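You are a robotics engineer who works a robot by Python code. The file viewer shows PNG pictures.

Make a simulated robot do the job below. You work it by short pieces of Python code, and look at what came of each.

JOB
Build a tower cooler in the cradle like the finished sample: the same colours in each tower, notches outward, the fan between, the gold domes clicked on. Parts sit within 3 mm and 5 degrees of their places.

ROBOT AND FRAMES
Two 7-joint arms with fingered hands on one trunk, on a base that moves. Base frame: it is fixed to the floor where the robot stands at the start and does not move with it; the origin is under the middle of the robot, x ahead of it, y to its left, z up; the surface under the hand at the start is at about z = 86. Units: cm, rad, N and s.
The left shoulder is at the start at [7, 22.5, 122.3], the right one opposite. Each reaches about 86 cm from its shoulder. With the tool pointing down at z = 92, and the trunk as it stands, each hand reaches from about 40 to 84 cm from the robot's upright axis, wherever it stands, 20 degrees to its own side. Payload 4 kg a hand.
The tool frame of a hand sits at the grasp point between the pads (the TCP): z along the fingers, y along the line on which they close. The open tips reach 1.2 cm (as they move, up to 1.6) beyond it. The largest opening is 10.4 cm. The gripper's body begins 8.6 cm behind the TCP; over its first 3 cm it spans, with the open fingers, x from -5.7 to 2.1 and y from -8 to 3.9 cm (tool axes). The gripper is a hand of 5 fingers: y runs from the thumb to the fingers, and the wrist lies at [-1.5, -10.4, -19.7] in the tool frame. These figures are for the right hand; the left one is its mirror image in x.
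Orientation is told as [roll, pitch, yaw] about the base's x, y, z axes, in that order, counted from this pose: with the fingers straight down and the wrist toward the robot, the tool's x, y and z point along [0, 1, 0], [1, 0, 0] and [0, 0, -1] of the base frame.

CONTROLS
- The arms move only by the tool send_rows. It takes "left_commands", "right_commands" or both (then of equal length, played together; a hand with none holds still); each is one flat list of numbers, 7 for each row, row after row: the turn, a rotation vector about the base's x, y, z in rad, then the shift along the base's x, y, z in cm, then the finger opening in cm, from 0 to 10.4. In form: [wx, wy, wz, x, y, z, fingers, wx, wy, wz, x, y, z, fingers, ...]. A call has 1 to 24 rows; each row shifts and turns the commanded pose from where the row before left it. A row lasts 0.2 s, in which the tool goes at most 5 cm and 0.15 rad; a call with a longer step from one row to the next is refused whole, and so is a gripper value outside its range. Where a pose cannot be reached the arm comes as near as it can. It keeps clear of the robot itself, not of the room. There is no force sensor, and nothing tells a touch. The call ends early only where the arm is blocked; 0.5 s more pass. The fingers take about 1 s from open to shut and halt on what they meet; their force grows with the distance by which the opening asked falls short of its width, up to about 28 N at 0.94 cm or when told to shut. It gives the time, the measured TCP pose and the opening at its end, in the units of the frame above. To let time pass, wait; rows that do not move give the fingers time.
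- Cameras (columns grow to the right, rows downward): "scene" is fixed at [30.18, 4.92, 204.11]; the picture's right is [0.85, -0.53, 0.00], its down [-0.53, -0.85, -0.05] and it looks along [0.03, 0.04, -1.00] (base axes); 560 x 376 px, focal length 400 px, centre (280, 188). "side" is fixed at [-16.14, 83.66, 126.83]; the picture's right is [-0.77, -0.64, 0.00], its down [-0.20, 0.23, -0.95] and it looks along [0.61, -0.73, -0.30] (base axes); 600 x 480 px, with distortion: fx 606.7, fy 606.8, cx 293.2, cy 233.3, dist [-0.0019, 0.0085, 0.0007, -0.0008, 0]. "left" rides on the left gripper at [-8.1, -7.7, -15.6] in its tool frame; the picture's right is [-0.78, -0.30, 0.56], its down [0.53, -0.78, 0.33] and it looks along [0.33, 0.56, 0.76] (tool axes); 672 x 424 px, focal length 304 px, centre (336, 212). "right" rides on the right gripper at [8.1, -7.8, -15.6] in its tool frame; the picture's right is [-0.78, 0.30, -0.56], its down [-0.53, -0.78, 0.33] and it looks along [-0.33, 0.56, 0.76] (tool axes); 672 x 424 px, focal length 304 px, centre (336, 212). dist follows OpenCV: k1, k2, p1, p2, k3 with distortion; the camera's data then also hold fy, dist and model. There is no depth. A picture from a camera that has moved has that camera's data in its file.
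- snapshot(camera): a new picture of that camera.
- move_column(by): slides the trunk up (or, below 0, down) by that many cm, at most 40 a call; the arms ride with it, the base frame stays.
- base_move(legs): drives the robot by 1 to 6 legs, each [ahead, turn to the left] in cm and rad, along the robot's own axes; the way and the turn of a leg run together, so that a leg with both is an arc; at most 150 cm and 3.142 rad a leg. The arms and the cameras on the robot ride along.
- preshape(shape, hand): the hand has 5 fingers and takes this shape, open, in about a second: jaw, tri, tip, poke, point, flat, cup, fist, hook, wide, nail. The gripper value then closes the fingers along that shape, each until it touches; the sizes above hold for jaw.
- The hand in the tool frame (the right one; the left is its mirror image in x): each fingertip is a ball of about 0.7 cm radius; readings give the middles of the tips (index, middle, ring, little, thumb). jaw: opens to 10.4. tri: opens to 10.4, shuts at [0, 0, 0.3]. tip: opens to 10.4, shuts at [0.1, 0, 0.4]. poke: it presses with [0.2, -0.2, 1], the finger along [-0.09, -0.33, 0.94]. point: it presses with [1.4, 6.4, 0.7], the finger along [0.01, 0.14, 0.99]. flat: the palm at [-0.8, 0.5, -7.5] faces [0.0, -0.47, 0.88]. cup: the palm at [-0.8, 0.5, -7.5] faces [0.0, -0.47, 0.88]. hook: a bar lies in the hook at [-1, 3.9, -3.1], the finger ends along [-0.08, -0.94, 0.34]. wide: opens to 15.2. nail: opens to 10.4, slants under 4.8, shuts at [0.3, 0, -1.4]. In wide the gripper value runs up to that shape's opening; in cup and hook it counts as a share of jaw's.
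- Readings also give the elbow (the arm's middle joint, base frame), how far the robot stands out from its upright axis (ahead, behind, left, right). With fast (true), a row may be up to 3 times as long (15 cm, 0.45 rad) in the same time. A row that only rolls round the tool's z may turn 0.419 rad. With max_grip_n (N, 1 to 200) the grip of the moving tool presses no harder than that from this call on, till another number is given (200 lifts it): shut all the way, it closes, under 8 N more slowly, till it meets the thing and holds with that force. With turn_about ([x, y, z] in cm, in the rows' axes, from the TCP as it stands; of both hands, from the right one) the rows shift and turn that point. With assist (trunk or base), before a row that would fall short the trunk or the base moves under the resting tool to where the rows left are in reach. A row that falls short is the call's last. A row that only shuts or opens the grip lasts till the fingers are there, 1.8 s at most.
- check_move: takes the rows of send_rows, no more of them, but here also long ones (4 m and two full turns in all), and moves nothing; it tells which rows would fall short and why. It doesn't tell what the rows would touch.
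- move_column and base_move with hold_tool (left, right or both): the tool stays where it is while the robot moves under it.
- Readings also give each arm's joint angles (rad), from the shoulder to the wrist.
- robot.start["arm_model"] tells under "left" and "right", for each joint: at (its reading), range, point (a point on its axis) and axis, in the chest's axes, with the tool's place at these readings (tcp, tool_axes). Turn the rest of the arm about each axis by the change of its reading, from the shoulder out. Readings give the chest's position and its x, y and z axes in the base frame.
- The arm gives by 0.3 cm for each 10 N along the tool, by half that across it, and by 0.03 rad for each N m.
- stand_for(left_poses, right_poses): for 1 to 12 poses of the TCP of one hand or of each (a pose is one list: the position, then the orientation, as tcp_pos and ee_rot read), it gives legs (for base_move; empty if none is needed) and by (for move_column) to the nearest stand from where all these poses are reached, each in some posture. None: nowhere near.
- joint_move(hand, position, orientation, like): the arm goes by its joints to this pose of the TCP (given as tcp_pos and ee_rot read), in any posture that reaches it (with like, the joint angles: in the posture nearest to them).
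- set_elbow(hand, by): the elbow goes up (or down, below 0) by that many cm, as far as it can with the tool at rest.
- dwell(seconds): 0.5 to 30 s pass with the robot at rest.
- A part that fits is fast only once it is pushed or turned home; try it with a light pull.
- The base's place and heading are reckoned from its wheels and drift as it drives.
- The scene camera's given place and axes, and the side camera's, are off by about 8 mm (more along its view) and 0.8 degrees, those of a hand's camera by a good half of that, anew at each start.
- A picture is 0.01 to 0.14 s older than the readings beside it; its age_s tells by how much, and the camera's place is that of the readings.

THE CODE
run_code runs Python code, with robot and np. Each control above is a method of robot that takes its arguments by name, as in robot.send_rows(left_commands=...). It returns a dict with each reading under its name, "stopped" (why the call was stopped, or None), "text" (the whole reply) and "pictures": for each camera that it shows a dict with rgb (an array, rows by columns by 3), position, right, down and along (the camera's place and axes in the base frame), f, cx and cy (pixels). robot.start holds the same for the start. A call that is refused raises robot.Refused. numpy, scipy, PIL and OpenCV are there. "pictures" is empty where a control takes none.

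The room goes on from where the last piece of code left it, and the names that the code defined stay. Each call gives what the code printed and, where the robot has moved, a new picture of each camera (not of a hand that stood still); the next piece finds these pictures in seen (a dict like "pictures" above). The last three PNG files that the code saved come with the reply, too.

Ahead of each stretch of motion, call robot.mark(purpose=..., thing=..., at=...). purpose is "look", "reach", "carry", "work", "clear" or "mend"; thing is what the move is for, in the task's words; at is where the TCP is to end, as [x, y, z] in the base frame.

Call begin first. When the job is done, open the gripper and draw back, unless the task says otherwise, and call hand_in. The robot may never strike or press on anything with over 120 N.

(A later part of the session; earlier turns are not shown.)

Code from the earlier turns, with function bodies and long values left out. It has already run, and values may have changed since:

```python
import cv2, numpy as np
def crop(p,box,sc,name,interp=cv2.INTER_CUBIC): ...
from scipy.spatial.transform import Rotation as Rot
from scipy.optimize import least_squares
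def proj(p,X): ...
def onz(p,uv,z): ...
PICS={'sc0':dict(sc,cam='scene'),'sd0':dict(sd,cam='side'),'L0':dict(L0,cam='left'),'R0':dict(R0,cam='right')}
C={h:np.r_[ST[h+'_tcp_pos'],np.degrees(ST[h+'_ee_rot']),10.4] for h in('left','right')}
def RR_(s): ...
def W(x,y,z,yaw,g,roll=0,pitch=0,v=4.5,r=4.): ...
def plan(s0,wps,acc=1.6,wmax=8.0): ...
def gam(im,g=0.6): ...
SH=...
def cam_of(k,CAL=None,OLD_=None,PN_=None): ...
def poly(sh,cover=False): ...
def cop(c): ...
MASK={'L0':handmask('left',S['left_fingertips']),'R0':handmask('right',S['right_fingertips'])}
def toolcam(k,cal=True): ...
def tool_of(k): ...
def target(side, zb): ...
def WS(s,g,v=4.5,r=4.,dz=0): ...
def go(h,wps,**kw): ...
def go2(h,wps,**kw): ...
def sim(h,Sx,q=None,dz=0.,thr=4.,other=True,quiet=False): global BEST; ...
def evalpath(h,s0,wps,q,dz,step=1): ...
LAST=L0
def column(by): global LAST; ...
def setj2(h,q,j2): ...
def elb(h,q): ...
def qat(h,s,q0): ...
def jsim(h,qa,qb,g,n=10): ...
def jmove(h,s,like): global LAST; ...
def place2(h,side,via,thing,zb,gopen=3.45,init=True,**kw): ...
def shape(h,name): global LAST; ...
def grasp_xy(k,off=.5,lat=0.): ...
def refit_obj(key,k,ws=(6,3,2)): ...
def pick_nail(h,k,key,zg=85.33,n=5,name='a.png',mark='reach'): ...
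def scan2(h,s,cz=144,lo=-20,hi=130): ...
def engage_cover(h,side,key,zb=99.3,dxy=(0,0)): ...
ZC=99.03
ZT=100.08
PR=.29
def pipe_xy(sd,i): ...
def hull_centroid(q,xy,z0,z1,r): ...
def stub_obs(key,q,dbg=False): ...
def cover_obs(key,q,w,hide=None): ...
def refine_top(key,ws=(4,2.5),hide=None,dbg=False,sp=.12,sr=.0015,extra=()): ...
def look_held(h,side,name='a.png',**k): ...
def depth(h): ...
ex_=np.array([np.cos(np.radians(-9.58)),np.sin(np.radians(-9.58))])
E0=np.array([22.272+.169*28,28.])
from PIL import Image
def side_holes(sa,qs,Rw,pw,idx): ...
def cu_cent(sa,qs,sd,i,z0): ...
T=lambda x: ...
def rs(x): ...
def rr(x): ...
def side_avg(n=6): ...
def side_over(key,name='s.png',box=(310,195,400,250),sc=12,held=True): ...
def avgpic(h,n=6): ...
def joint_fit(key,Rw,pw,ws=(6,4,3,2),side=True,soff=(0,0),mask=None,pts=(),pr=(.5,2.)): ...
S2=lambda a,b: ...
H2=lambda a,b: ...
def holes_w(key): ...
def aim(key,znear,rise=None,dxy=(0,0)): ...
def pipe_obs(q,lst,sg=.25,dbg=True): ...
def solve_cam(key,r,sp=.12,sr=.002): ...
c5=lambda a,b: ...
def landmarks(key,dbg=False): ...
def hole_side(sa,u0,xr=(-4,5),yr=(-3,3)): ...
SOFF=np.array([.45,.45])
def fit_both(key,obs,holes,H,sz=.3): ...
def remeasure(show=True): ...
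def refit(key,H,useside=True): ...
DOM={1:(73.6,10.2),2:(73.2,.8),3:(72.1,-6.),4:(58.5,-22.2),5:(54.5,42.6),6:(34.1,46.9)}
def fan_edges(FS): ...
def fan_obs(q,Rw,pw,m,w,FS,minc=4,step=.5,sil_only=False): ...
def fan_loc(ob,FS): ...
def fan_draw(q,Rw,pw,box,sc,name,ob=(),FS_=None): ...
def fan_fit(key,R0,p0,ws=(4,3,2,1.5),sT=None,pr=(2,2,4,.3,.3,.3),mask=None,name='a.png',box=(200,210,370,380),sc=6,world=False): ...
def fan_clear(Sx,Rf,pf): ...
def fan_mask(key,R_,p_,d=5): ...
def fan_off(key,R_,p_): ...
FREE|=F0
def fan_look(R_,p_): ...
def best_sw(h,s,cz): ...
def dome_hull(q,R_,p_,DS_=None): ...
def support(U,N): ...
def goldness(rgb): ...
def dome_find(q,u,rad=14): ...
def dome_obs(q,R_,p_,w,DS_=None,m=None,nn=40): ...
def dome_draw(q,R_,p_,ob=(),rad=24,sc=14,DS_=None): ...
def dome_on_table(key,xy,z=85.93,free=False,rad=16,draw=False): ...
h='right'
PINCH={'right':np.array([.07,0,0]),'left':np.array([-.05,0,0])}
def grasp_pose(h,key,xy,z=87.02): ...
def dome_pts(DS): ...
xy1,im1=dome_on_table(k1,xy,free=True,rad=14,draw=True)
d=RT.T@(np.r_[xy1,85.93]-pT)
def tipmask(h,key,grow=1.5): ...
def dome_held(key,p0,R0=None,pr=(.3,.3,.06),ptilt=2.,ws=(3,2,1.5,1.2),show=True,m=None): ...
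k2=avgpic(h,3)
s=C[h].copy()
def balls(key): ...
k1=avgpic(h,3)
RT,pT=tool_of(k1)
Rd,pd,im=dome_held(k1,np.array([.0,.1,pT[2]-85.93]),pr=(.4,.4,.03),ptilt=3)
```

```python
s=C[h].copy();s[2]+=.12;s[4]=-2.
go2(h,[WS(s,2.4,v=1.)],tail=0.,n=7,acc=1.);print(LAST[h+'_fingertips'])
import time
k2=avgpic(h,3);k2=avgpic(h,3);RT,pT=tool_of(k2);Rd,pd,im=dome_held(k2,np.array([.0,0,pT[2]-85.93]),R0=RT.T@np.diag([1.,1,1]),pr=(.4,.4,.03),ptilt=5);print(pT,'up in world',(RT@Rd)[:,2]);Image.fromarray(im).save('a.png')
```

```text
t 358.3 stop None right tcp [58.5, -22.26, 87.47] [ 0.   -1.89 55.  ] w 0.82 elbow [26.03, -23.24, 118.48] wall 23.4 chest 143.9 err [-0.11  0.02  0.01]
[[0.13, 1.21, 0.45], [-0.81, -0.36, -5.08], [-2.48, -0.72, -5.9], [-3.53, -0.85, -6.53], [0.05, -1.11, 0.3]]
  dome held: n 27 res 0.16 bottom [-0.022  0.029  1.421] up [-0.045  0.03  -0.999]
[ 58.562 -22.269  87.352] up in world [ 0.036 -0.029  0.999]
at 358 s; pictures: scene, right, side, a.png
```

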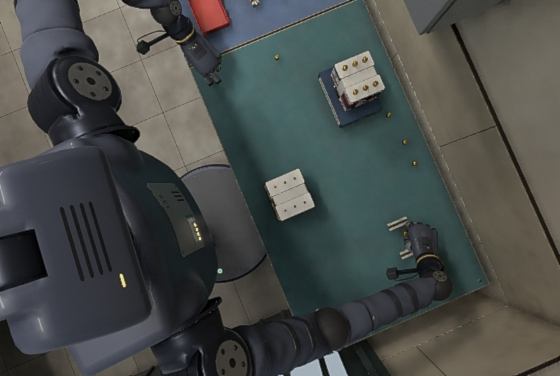

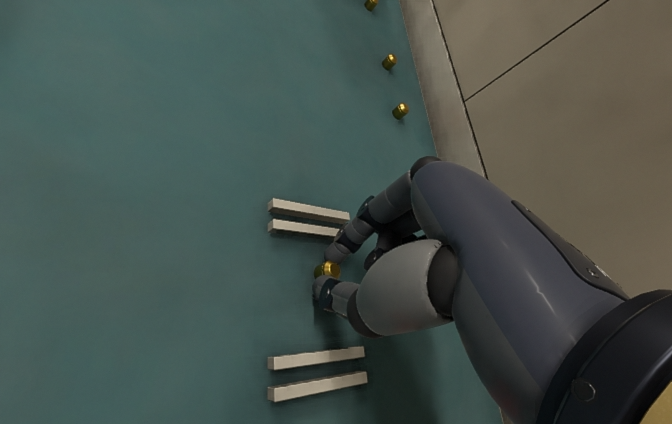

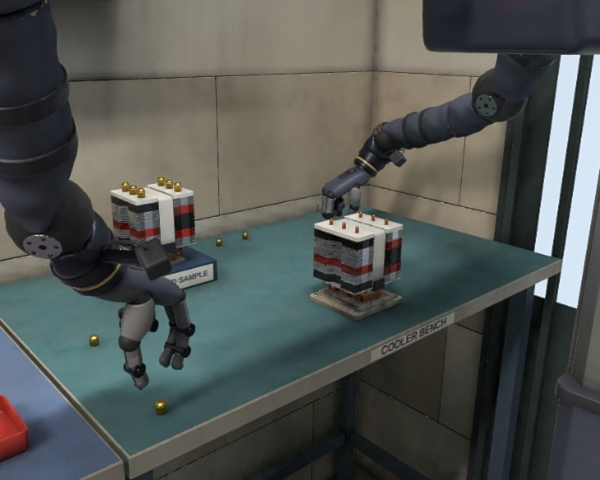

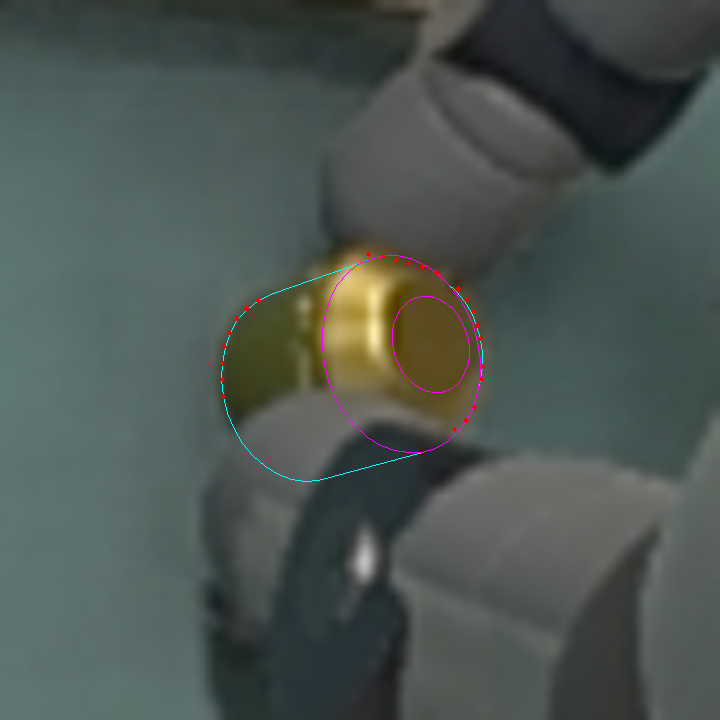

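```python
DH={h:(Rd,pd)};g=0.
def dome_tool(h,sd,i,zb,yaw):
    Rd,pd=DH[h];s=np.r_[0,0,0,C[h][3],C[h][4],yaw];s[:3]=np.r_[pipe_xy(sd,i),zb]-RR_(s)@pd;return s
def dome_look(h,sd,i,side=True,dbg=False,**kw):
    key=avgpic(h,3);Rd,pd=DH[h];Rd,pd,im=dome_held(key,pd,R0=Rd,**dict(dict(pr=(.15,.15,.04),ptilt=2.5,ws=(2,1.5,1.2)),**kw));DH[h]=(Rd,pd)
    m=np.zeros((424,672),np.uint8);cv2.fillConvexPoly(m,cv2.convexHull(dome_hull(toolcam(key),Rd,pd).astype(np.float32)).astype(np.int32),1);MASK[key]=MASK[key]|(cv2.dilate(m,np.ones((5,5),np.uint8))>0) if MASK[key].dtype==bool else np.maximum(MASK[key],cv2.dilate(m,np.ones((5,5),np.uint8)))
    F0=set(FREE);FREE.discard((sd,i));refine_top(key,dbg=dbg);FREE.update(F0)
    RT,pT=tool_of(key);Rw,pw=RT@Rd,pT+RT@pd;e=pipe_xy(sd,i)-pw[:2];print('  dome need',e.round(3),'bottom z %.2f'%pw[2],'lean',np.degrees(Rw[:2,2]).round(1))
    q=cam_of(key);x0,y0,x1,y1=(215,150,435,370) if h=='right' else (237,150,457,370);sc=4
    A=cv2.resize(gam(q['rgb'],.7)[y0:y1,x0:x1],None,fx=sc,fy=sc,interpolation=cv2.INTER_CUBIC);Tt=lambda uv:((np.array(uv)-[x0,y0])*sc).astype(np.int32)
    for s_ in(-1,1):
        Rt,pt=target(s_,ZC);cv2.polylines(A,[Tt(proj(q,pt+np.c_[poly(SH,True),np.zeros(4)]@Rt.T))],True,(0,255,0),1)
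    for s_,i_ in FREE: cv2.polylines(A,[Tt(hull_centroid(q,pipe_xy(s_,i_),ZC,ZT,PR)[2])],True,(0,255,255),1)
    Image.fromarray(np.hstack([A,cv2.resize(im,(880,880))])).save('a.png')
    qs=cam_of('s'+key);x0,y0,x1,y1=315,195,405,245;sc=12;B=cv2.resize(gam(qs['rgb'],.75)[y0:y1,x0:x1],None,fx=sc,fy=sc,interpolation=cv2.INTER_CUBIC);Tt=lambda uv:((np.array(uv)+SOFF-[x0,y0])*sc).astype(np.int32)
    cv2.polylines(B,[Tt(cv2.convexHull(dome_hull(qs,Rw,pw).astype(np.float32))[:,0])],True,(255,0,255),1)
    for s_,i_ in FREE: cv2.polylines(B,[Tt(hull_centroid(qs,pipe_xy(s_,i_),ZC,ZT,PR)[2])],True,(0,255,255),1)
    Image.fromarray(B).save('s.png');return key,e,pw,Rw
sT=dome_tool(h,-1,1,100.65,80.8);sT[:3]-=[-.05,.08,-.08];print(sT)
s0=C[h].copy();v0=s0.copy();v0[2]+=3;v1=np.r_[52,-15,100,0,-2,62];v2=sT.copy();v2[:3]+=[1.5,-1.2,1.8]
wps=[WS(v0,g,v=2.,r=1.5),WS(v1,g,v=4.5,r=6),WS(v2,g,v=4.5,r=1.5),WS(sT,g,v=1.)]
Sx=plan(C[h],wps,acc=1.2);sim(h,Sx);print(evalpath(h,C[h],wps,LAST[h+'_joint angles'],0)[1])
robot.mark(purpose='carry',thing='gold dome',at=[float(sT[0]),float(sT[1]),100.5])
go(h,wps,acc=1.2,max_grip_n=10);print(LAST[h+'_fingertips'])
key,e,pw,Rw=dome_look(h,-1,1,dbg=True)
```

```text
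[ 32.233   2.354 102.149   0.     -2.     80.8  ]
  sim right 15 rows ikerr 0.001 sw 26 elbow [  5. -23. 114.] q2 0.42 near limits {} {'table/hand': (0.7, 1), 'plates/hand': (1.9, 15), 'cooler/hand': (0.9, 15)}
{'wall': 8.36, 'torso': 9.33, 'j4': 0.28, 'j6': 0.52, 'j2': 0.37, 'obs': 14.02, 'err': 0.0, 'jo': 1.0}
 t 361.7 stop None right tcp [32.2, 2.38, 102.0] [ 0.11 -2.12 80.56] w 0.59 elbow [5.13, -23.22, 113.8] wall 20.2 chest 143.94 err [-0.03  0.03 -0.15]
[[0.09, 1.05, 0.39], [-0.75, -0.18, -5.89], [-2.44, -0.43, -6.43], [-3.66, -0.47, -6.96], [0.05, -1.11, 0.3]]
  dome held: n 26 res 0.28 bottom [-0.043 -0.002  1.429] up [ 0.024  0.034 -0.999]
1 1 [-0.08  0.18] 0.91
  top: stubs 1 edges 14 res [ 0.1 -0.2] 0.32 PN [0.01 0.   0.02] [-0.06  0.1   0.04] tool-cmd [-0.25  0.02 -0.28]
  dome need [0.186 0.087] bottom z 100.44 lean [-1.3 -0.1]
at 362 s; pictures: scene, right, side, a.png, s.png
```

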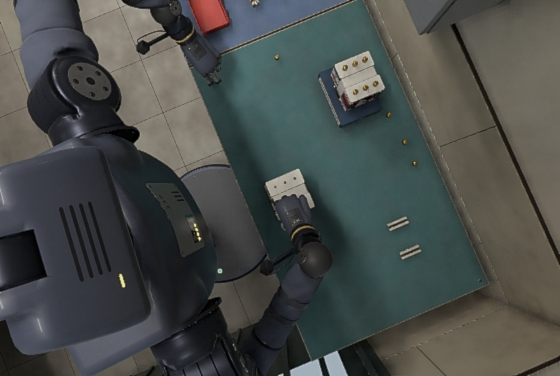

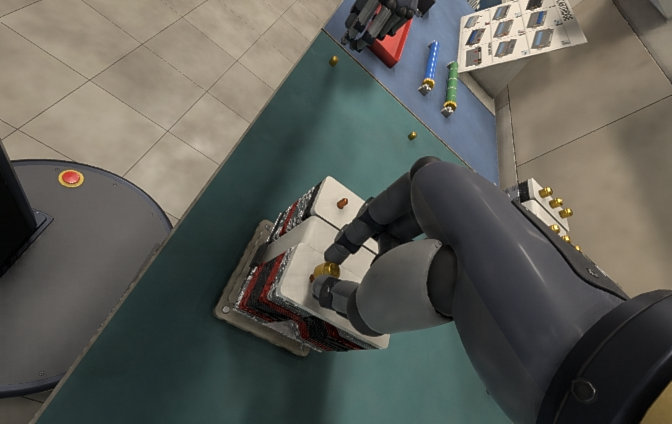

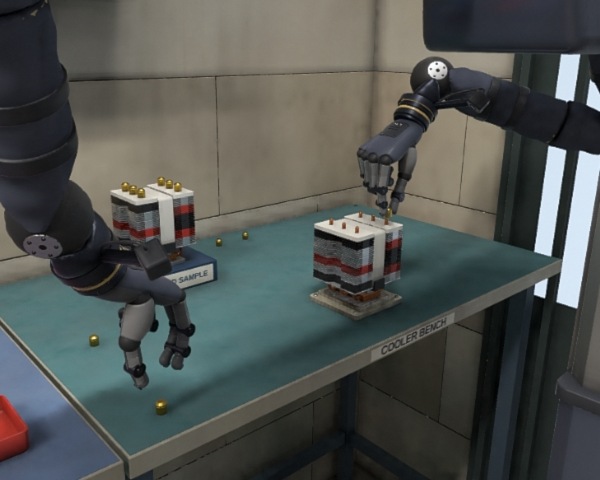

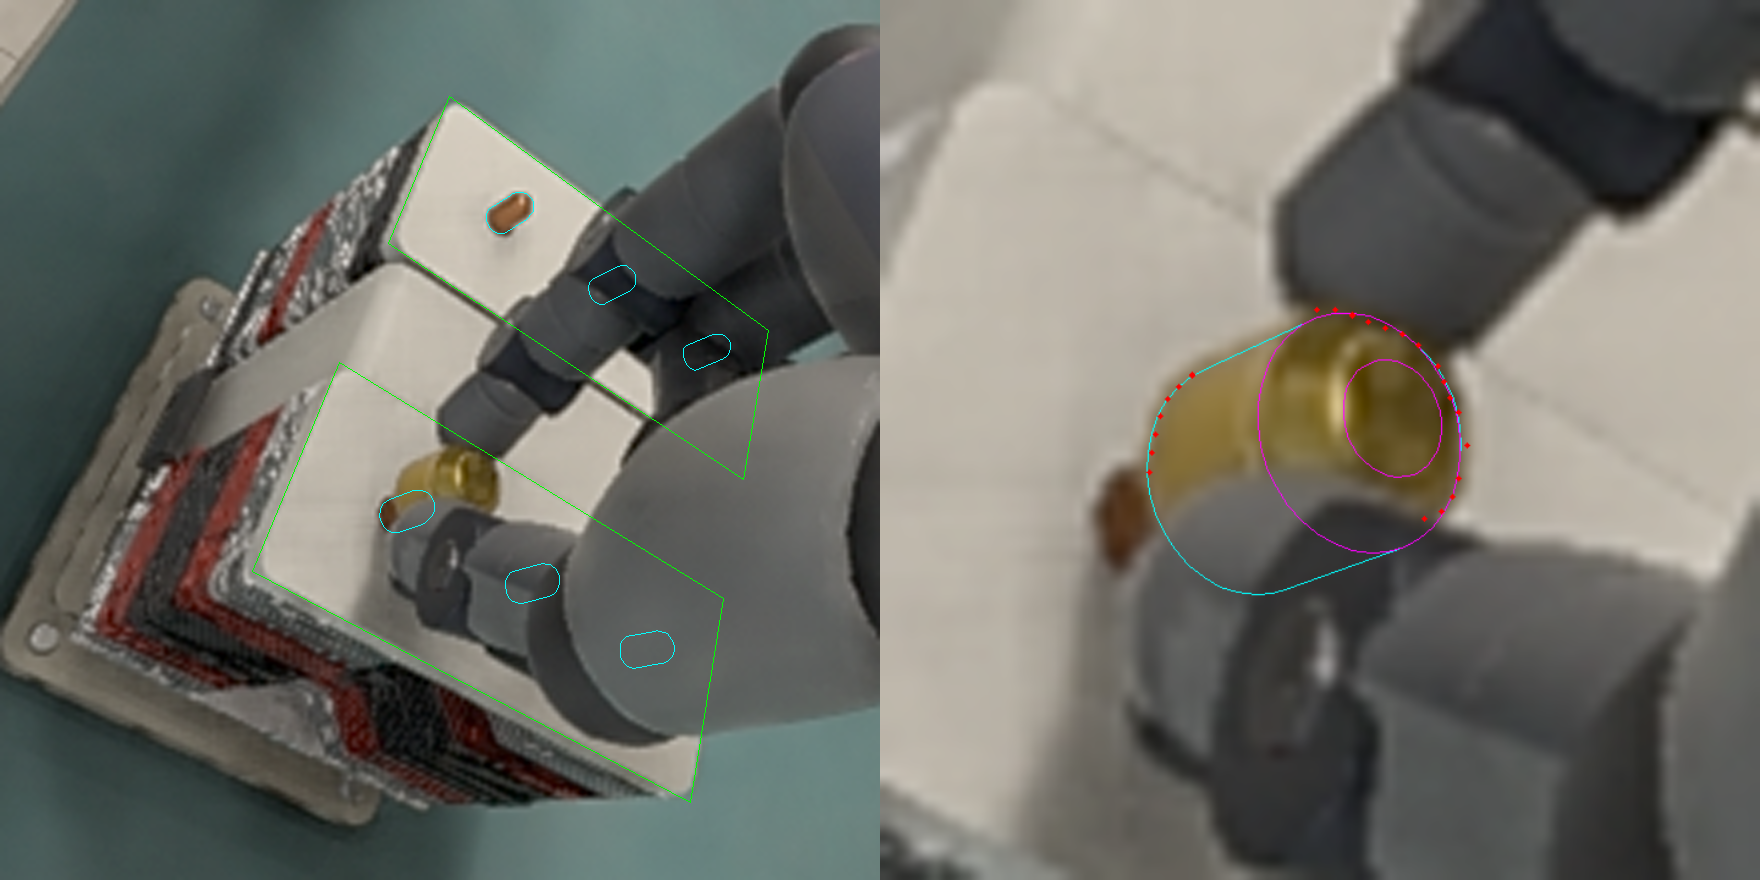

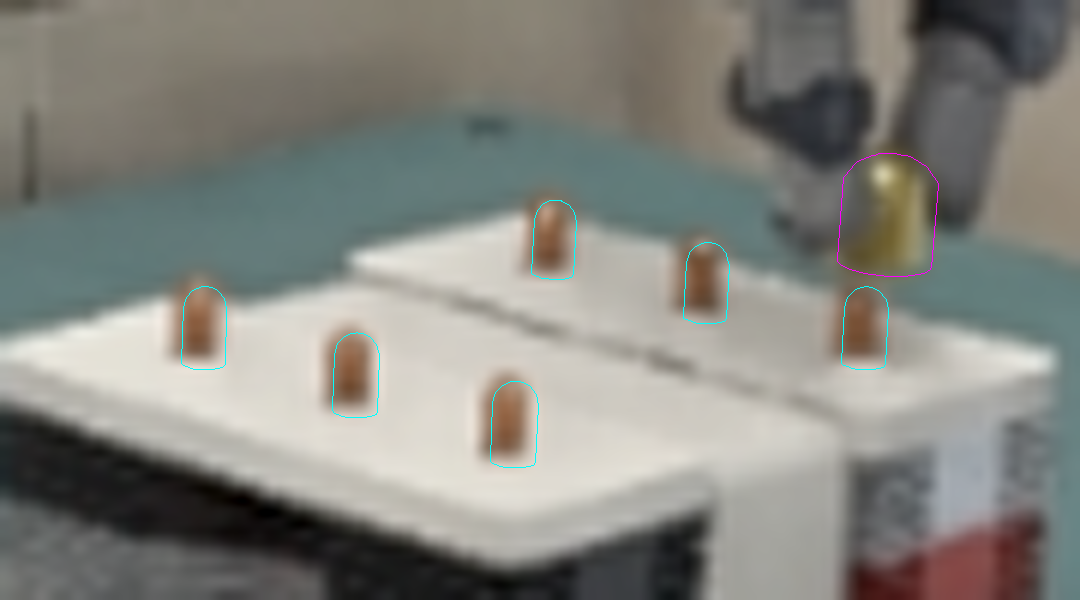

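```python
SOFF=np.array([0.,-.1])
s=C[h].copy();s[:2]+=e;s[2]+=99.68-pw[2];v=s.copy();v[2]=C[h][2]-.12
go(h,[WS(v,g,v=.3,r=.03),WS(s,g,v=.3)],acc=.6);print(LAST[h+'_fingertips'])
key,e,pw,Rw=dome_look(h,-1,1,pr=(.2,.2,.15),ptilt=5)
```

```text
t 362.8 stop None right tcp [32.38, 2.35, 101.35] [ 0.17 -2.12 80.56] w 0.59 elbow [4.95, -22.94, 113.73] wall 20.5 chest 143.94 err [-0.04 -0.09 -0.04]
[[0.09, 1.05, 0.39], [-0.75, -0.18, -5.89], [-2.44, -0.43, -6.43], [-3.66, -0.47, -6.96], [0.05, -1.11, 0.3]]
  dome held: n 26 res 0.27 bottom [-0.048  0.004  1.431] up [ 0.017  0.039 -0.999]
  top: stubs 1 edges 13 res [ 0.  -0.1] 0.28 PN [-0.    0.02  0.02] [-0.14  0.05 -0.04] tool-cmd [-0.27 -0.01 -0.13]
  dome need [0.018 0.029] bottom z 99.83 lean [-0.8  0.2]
at 363 s; pictures: scene, right, side, a.png, s.png
```

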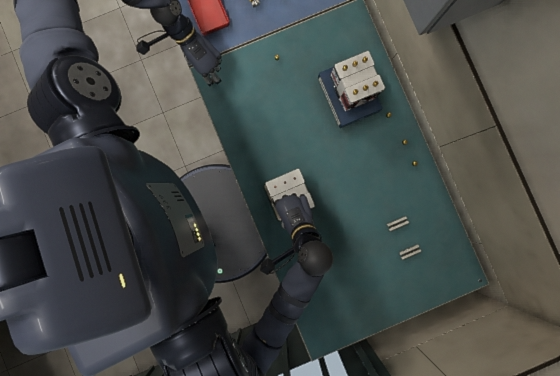

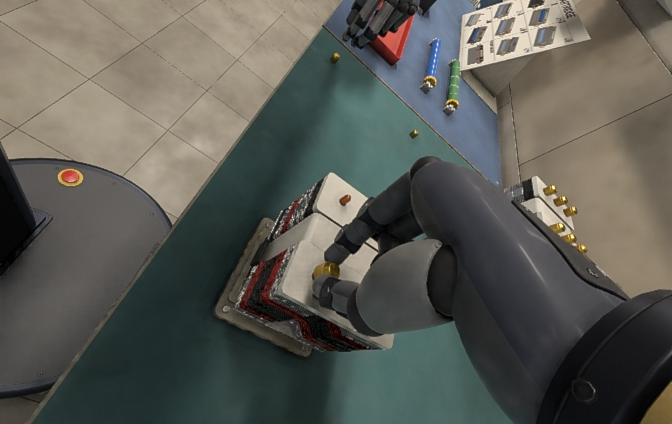

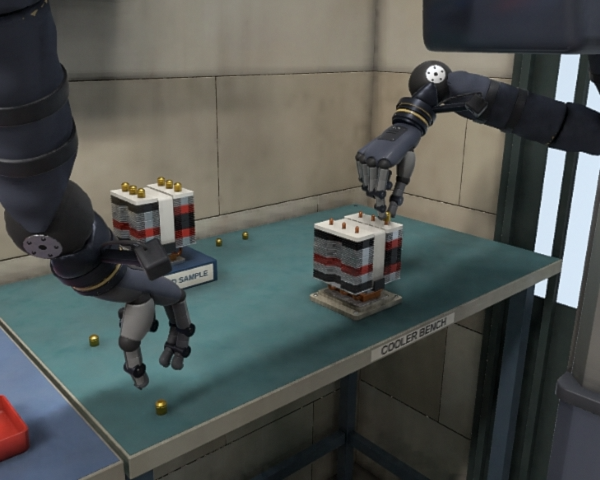

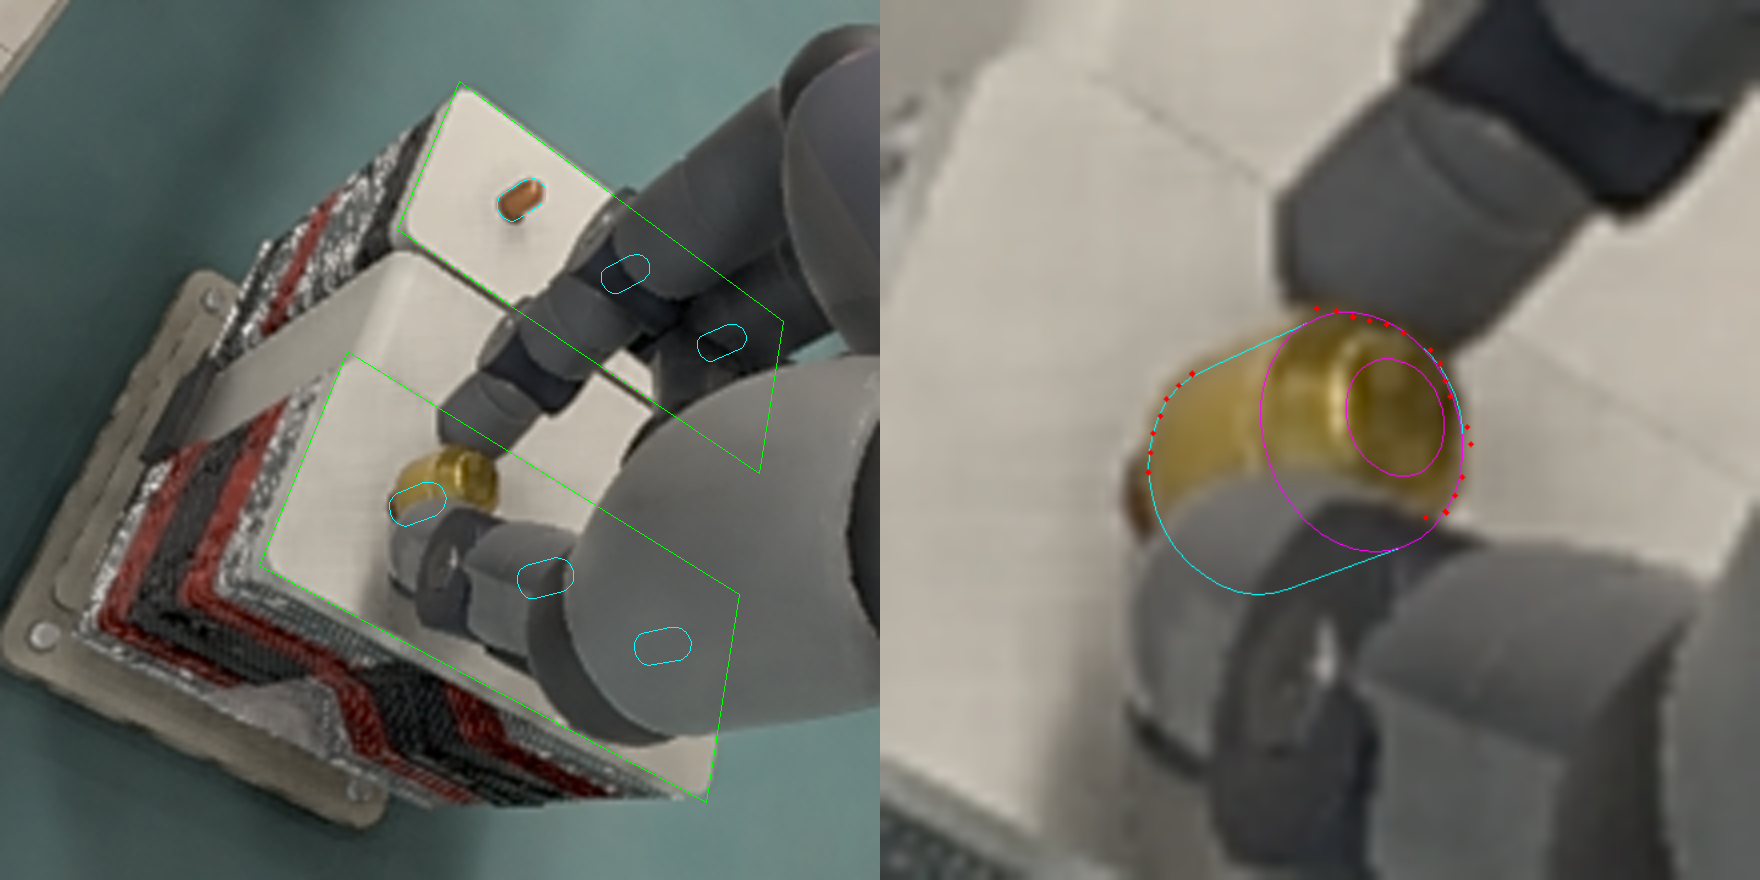

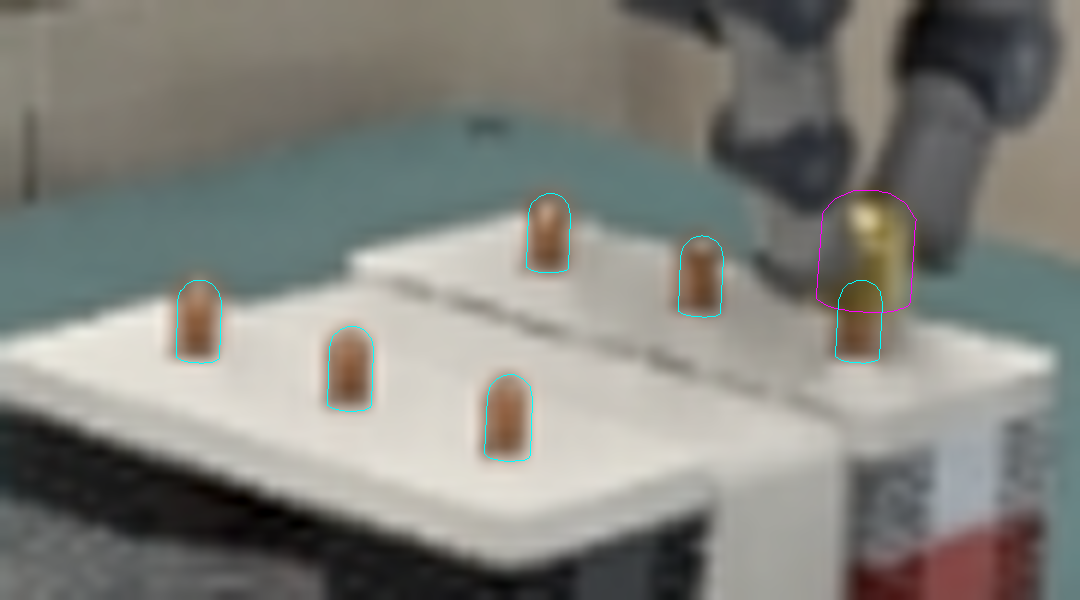

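```python
s=C[h].copy();s[:2]+=e;s[2]+=99.03-.3-pw[2]
robot.mark(purpose='work',thing='gold dome',at=[float(v) for v in s[:3]])
go(h,[WS(s,g,v=.35)],acc=.6,max_grip_n=16);print(LAST[h+'_fingertips'])
key,e,pw,Rw=dome_look(h,-1,1,pr=(.2,.2,.3),ptilt=3)
```

```text
t 364.1 stop None right tcp [32.28, 2.49, 100.28] [ 0.17 -2.12 80.56] w 0.57 elbow [4.93, -22.91, 113.6] wall 20.5 chest 143.86 err [-0.16  0.02 -0.01]
[[0.22, 0.93, 0.4], [-0.71, -0.08, -5.79], [-2.57, -0.37, -6.62], [-3.79, -0.48, -7.09], [0.1, -1.06, 0.33]]
Traceback (most recent call last):
  File "code211", line 5, in dome_look
    key=avgpic(h,3);Rd,pd=DH[h];Rd,pd,im=dome_held(key,pd,R0=Rd,**dict(dict(pr=(.15,.15,.04),ptilt=2.5,ws=(2,1.5,1.2)),**kw));DH[h]=(Rd,pd)
                                         ~~~~~~~~~^^^^^^^^^^^^^^^^^^^^^^^^^^^^^^^^^^^^^^^^^^^^^^^^^^^^^^^^^^^^^^^^^^^^^^^^^^^
  File "code207", line 16, in dome_held
    x=least_squares(f,x,loss='soft_l1').x
      ~~~~~~~~~~~~~^^^^^^^^^^^^^^^^^^^^
  File "code207", line 15, in <lambda>
    f=lambda x:np.r_[(support(dome_hull(qh,*Tf(x)),N)-d)/.4*.6,x[:2]/np.radians(ptilt),x[2:]/pr]
                      ~~~~~~~^^^^^^^^^^^^^^^^^^^^^^^^
  File "code203", line 7, in support
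    def support(U,N): return (U@N.T).max(0)
                              ~^~~~
ValueError: matmul: Input operand 1 has a mismatch in its core dimension 0, with gufunc signature (n?,k),(k,m?)->(n?,m?) (size 0 is different from 2)
at 366 s; pictures: scene, right, side
```

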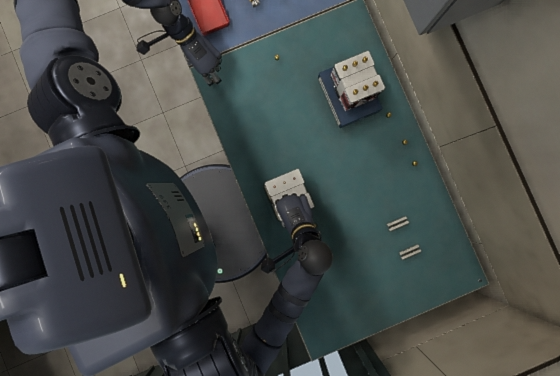

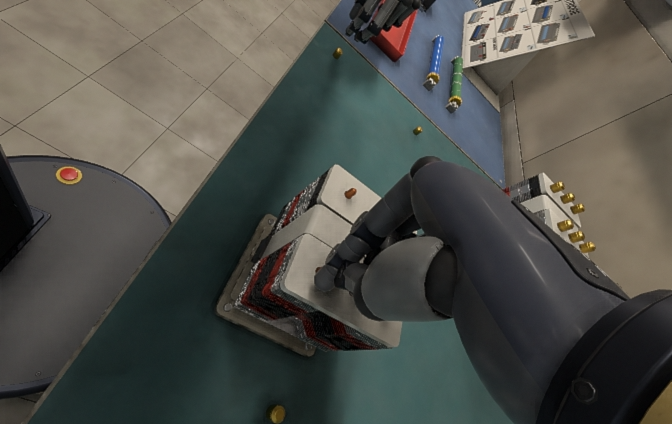

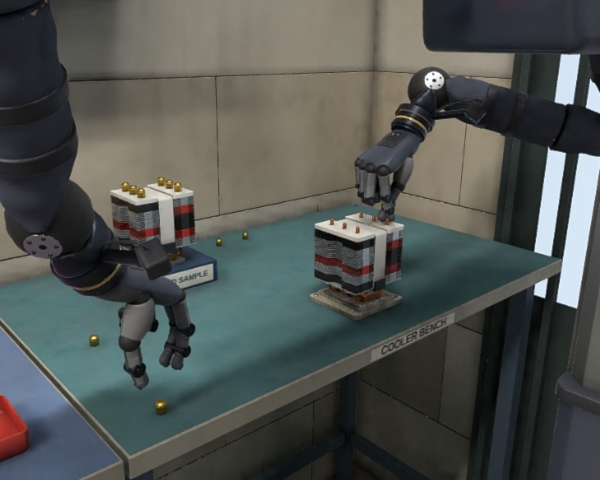

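```python
r1=robot.snapshot(camera='right');p1=r1['pictures']['right']['rgb']
k3=avgpic(h,2);q=cam_of(k3)
for nm,im_ in(('seen',seen['right']['rgb']),('new',p1),('avg',q['rgb'])):
    try: u,A=dome_find(dict(rgb=im_),(277,405),rad=45);print(nm,u,A,np.round(onz(q,u,86.55),2),'inside edge %.1f'%((np.array(onz(q,u,86.55))[:2]-E0)@ex_))
    except Exception as ex: print(nm,ex)
crop(gam(q['rgb'],.7),(245,374,315,424),14,'a.png');crop(gam(q['rgb'],.7),(280,220,400,330),7,'b.png')
sc_=robot.snapshot(camera='scene')['pictures']['scene'];crop(gam(sc_['rgb'],.75),(250,160,400,310),6,'c.png')
```

```text
seen [276.16  414.149] 288 [37.25 -6.07 86.55] inside edge 15.8
new [276.227 414.147] 286 [37.26 -6.07 86.55] inside edge 15.8
avg [276.205 414.107] 285 [37.26 -6.06 86.55] inside edge 15.8
at 366 s; pictures: a.png, b.png, c.png
```

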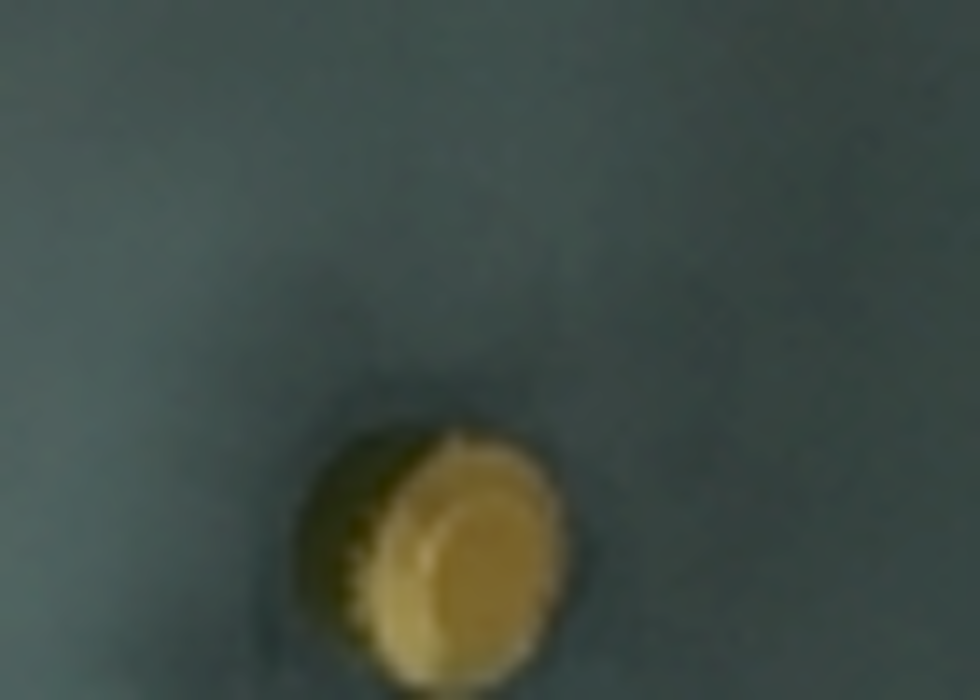

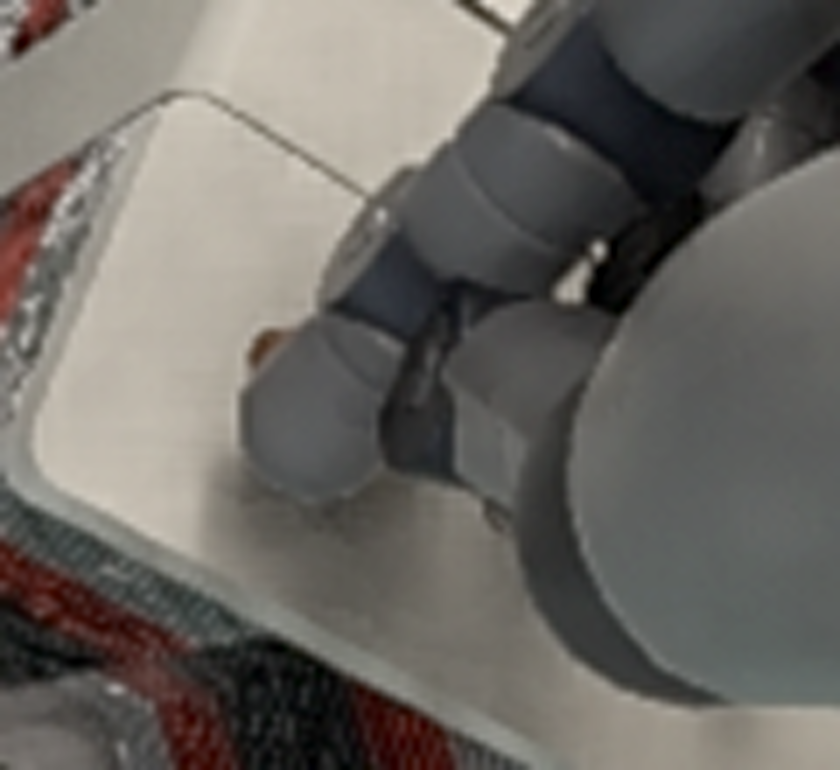

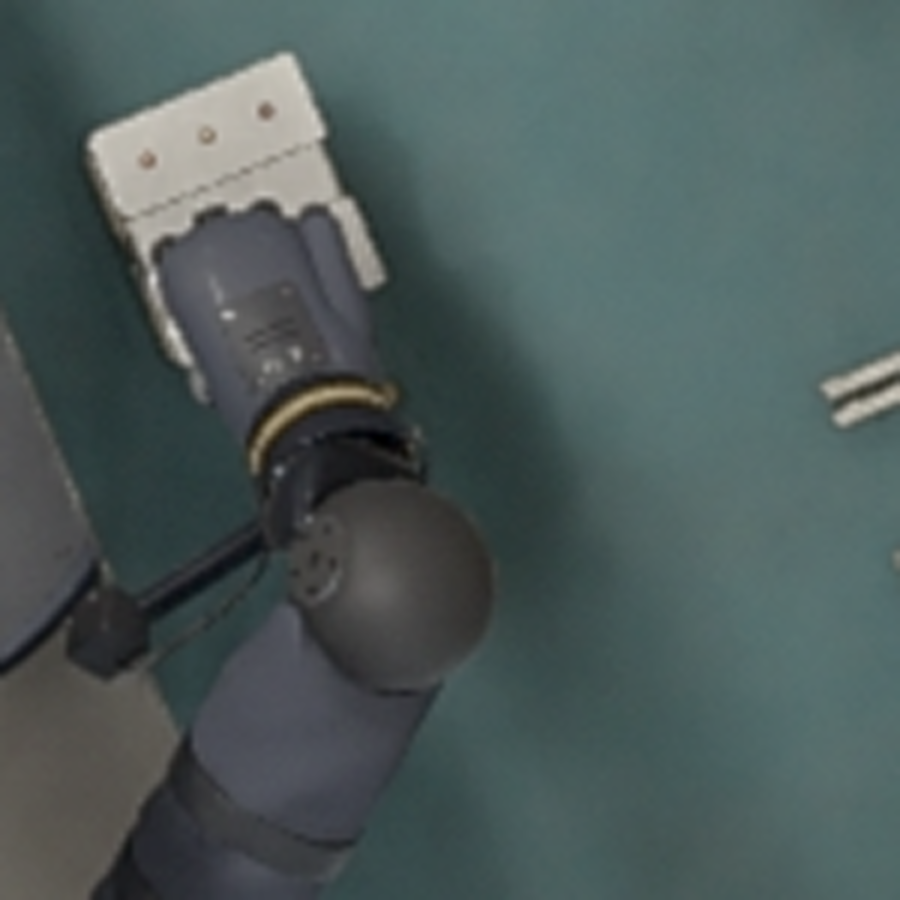

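```python
print(LAST['pictures'].keys(),list(PICS)[-8:]);print(LAST['text'])
ks=[k for k in PICS if k[0]=='R'][-2]
print(ks,PICS[ks].get('age_s'))
ims=[cv2.resize(gam(PICS[ks]['rgb'],.7)[200:330,270:400],None,fx=6,fy=6,interpolation=cv2.INTER_CUBIC),cv2.resize(gam(PICS['s'+ks]['rgb'],.75)[170:267,345:442],(780,780),interpolation=cv2.INTER_CUBIC)]
Image.fromarray(np.hstack(ims)).save('a.png')
if LAST['pictures']:
    P_=LAST['pictures'];ims=[cv2.resize(gam(P_['right']['rgb'],.7)[200:330,270:400],None,fx=6,fy=6,interpolation=cv2.INTER_CUBIC)]+([cv2.resize(gam(P_['side']['rgb'],.75)[170:267,345:442],(780,780),interpolation=cv2.INTER_CUBIC)] if 'side' in P_ else [])
    Image.fromarray(np.hstack(ims)).save('b.png')
sa=side_avg(8).astype(np.uint8);crop(gam(sa,.75),(115,172,190,205),16,'s.png')
```

```text
dict_keys([]) ['R134', 'sR134', 'R135', 'sR135', 'R136', 'sR136', 'R137', 'sR137']
time: 364.1
left_tcp_pos: [33.92, 47.11, 92.3]
left_ee_rot: [0.005, 0.0, -1.397]
left_gripper_width: 3.37
left_shape: tri
left_fingertips: [[-0.97, 2.4, 0.45], [0.9, 2.28, 0.41], [2.45, -0.7, -5.53], [3.75, -0.79, -6.2], [-0.01, -2.38, 0.29]]
left_joint angles: [0.654, 1.438, -1.74, 1.74, 2.559, -0.401, -2.075]
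left_elbow: [20.48, 66.06, 138.78]
right_tcp_pos: [32.28, 2.49, 100.28]
right_ee_rot: [0.003, -0.037, 1.406]
right_gripper_width: 0.57
right_shape: tip
right_fingertips: [[0.22, 0.93, 0.4], [-0.71, -0.08, -5.79], [-2.57, -0.37, -6.62], [-3.79, -0.48, -7.09], [0.1, -1.06, 0.33]]
right_joint angles: [-0.166, 0.422, -0.424, 2.178, 0.848, -1.393, -0.888]
right_elbow: [4.93, -22.91, 113.6]
right joints allow a turn about the tool's z of: [1.047, -4.189]
trunk travel left (down, up): [-93.5, 0.5]
robot x, y, heading: [4.87, 12.69, -0.103]
stands out: [34.8, 27.0, 61.0, 42.6]
chest position: [4.6, 12.58, 143.86]
chest axes: [[0.9953, -0.0969, 0.0007], [0.0969, 0.9953, 0.0001], [-0.0007, 0.0, 1.0]]
R136 0.018
at 366 s; pictures: a.png, s.png
```

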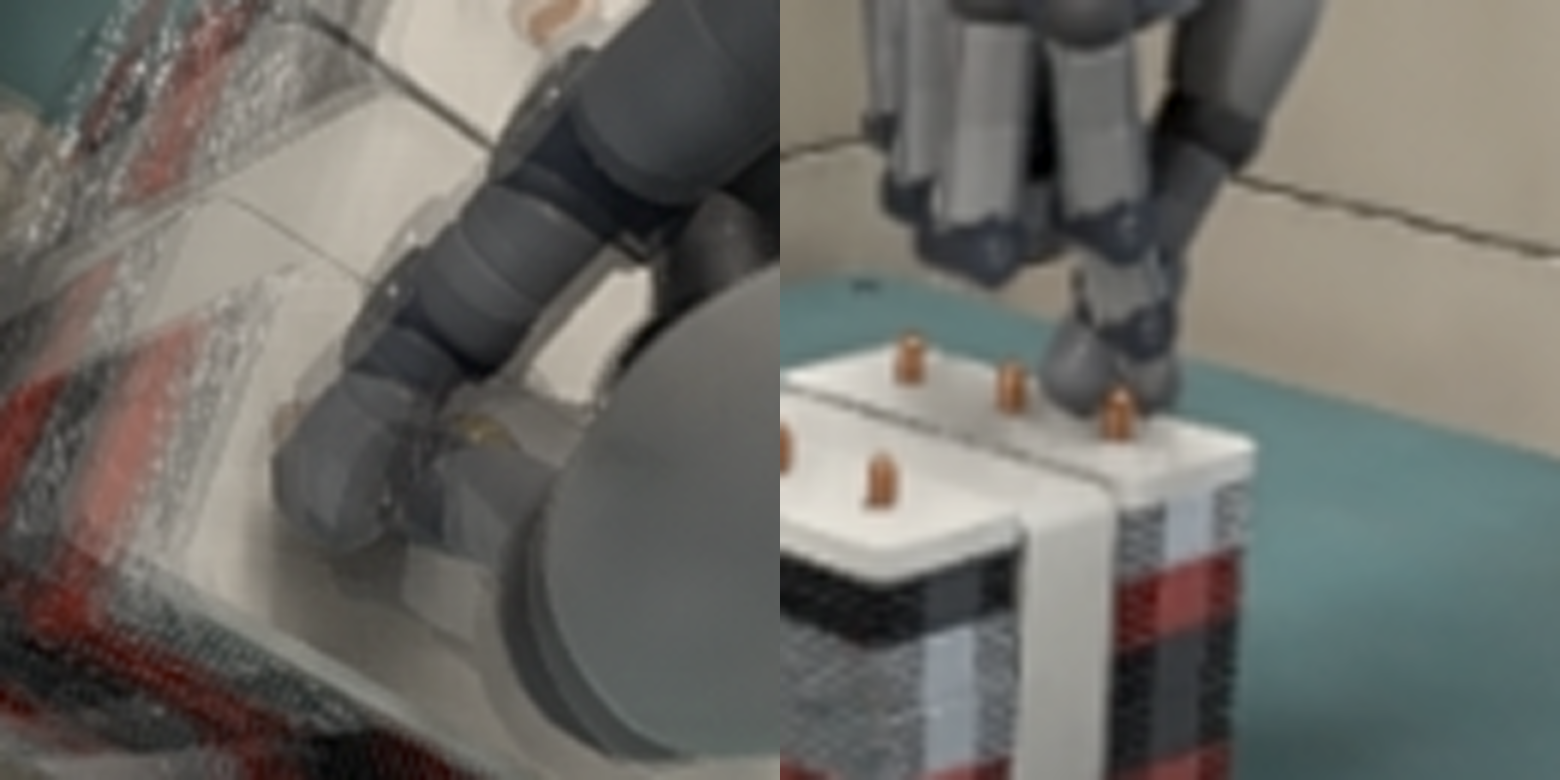

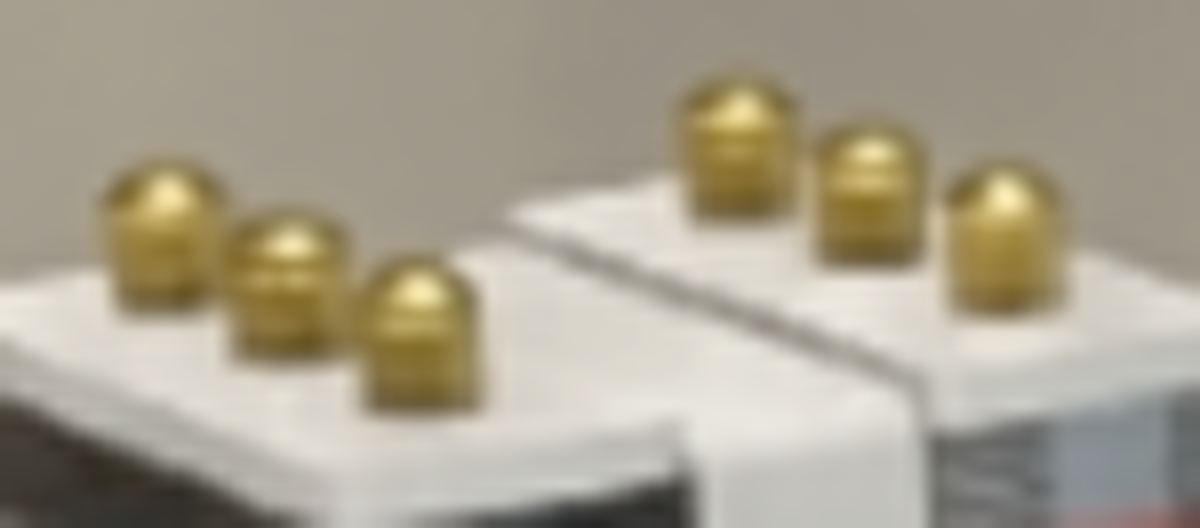

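```python
DOM[4]=(37.26,-6.07); q0=np.array(LAST[h+'_joint angles'])
for yw in(30,45,60,80,100):
    s=C[h].copy();up=s.copy();up[2]+=2.5
    wps=[WS(up,0,v=1.5,r=1),W(35.5,-6.,103,(80+yw)/2,2.6,pitch=-2,v=4,r=3),W(*DOM[4],96,yw,2.6,pitch=-2,v=3.5,r=2),W(*DOM[4],87.3,yw,2.6,pitch=-2,v=2)]
    Sx=plan(C[h],wps);print(yw);Sy=Sx[4:];sim(h,Sy);print(evalpath(h,C[h],wps,q0,0)[1])
```

```text
30
  sim right 11 rows ikerr 0.001 sw 16 elbow [ -2. -16. 113.] q2 0.21 near limits {} {'cooler/hand': (3.1, 1), 'plates/hand': (2.0, 6), 'plates/palm': (1.8, 9), 'table/hand': (0.1, 11)}
{'wall': 8.13, 'torso': 9.13, 'j4': 0.24, 'j6': 0.55, 'j2': 0.2, 'obs': 5.13, 'err': 0.0, 'jo': 0.73}
45
  sim right 9 rows ikerr 0.001 sw 26 elbow [  0. -19. 113.] q2 0.31 near limits {} {'cooler/hand': (3.4, 4), 'plates/hand': (1.3, 4), 'plates/palm': (1.4, 9), 'cooler/palm': (3.5, 9), 'table/hand': (0.1, 9)}
{'wall': 7.34, 'torso': 9.21, 'j4': 0.27, 'j6': 0.55, 'j2': 0.3, 'obs': 7.42, 'err': 0.0, 'jo': 0.81}
60
  sim right 7 rows ikerr 0.001 sw 33 elbow [  3. -22. 113.] q2 0.38 near limits {} {'cooler/hand': (3.0, 3), 'plates/hand': (1.1, 7), 'cooler/palm': (3.0, 4), 'plates/palm': (1.2, 7), 'table/hand': (0.1, 7)}
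{'wall': 6.72, 'torso': 9.25, 'j4': 0.27, 'j6': 0.55, 'j2': 0.37, 'obs': 9.78, 'err': 0.0, 'jo': 0.9}
80
  sim right 7 rows ikerr 0.001 sw 38 elbow [  7. -24. 114.] q2 0.44 near limits {} {'cooler/hand': (2.5, 2), 'plates/hand': (0.4, 3), 'cooler/palm': (3.0, 7), 'plates/palm': (1.2, 7), 'table/hand': (0.1, 7)}
{'wall': 6.1, 'torso': 9.34, 'j4': 0.28, 'j6': 0.55, 'j2': 0.42, 'obs': 9.92, 'err': 0.0, 'jo': 1.0}
100
  sim right 7 rows ikerr 0.001 sw 41 elbow [ 12. -25. 114.] q2 0.47 near limits {} {'cooler/hand': (2.1, 2), 'plates/hand': (0.1, 3), 'plates/palm': (0.4, 5), 'cooler/palm': (2.8, 7), 'table/hand': (0.1, 7)}
{'wall': 5.68, 'torso': 9.42, 'j4': 0.28, 'j6': 0.49, 'j2': 0.42, 'obs': 9.27, 'err': 0.0, 'jo': 1.0}
at 366 s; pictures: none, as the robot has not moved
```

```python
s=C[h].copy();up=s.copy();up[2]+=2.2
wps=[WS(up,0,v=1.5,r=.8),W(35.8,-6.6,103,76,2.6,pitch=-2,v=4,r=3),W(DOM[4][0],DOM[4][1]-.6,96,72,2.6,pitch=-2,v=3.5,r=2),W(DOM[4][0],DOM[4][1]-.2,89.3,72,2.6,pitch=-2,v=2)]
robot.mark(purpose='mend',thing='gold dome',at=[DOM[4][0],DOM[4][1],87.4])
go(h,wps,acc=1.2,max_grip_n=6);print(LAST[h+'_fingertips'])
key=avgpic(h,3);xy,im=dome_on_table(key,DOM[4],rad=20,draw=True);Image.fromarray(im).save('a.png');RT,pT=tool_of(key);print(pT-C[h][:3]);crop(gam(PICS[key]['rgb'],.7),(260,200,380,340),7,'b.png')
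```

```text
t 368.2 stop None right tcp [37.49, -6.36, 89.17] [ 0.23 -1.95 71.96] w 2.31 elbow [5.67, -23.32, 113.64] wall 20.2 chest 144.08 err [ 0.23 -0.09 -0.13]
[[0.02, 2.08, 0.38], [-0.9, -0.42, -4.69], [-2.53, -0.7, -5.64], [-3.54, -0.8, -6.23], [0.07, -2.1, 0.33]]
  dome R138 [37.27  -6.008  0.62   1.12   1.42 ] 40 res 0.40
[ 0.063 -0.001 -0.154]
at 368 s; pictures: scene, right, side, a.png, b.png
```

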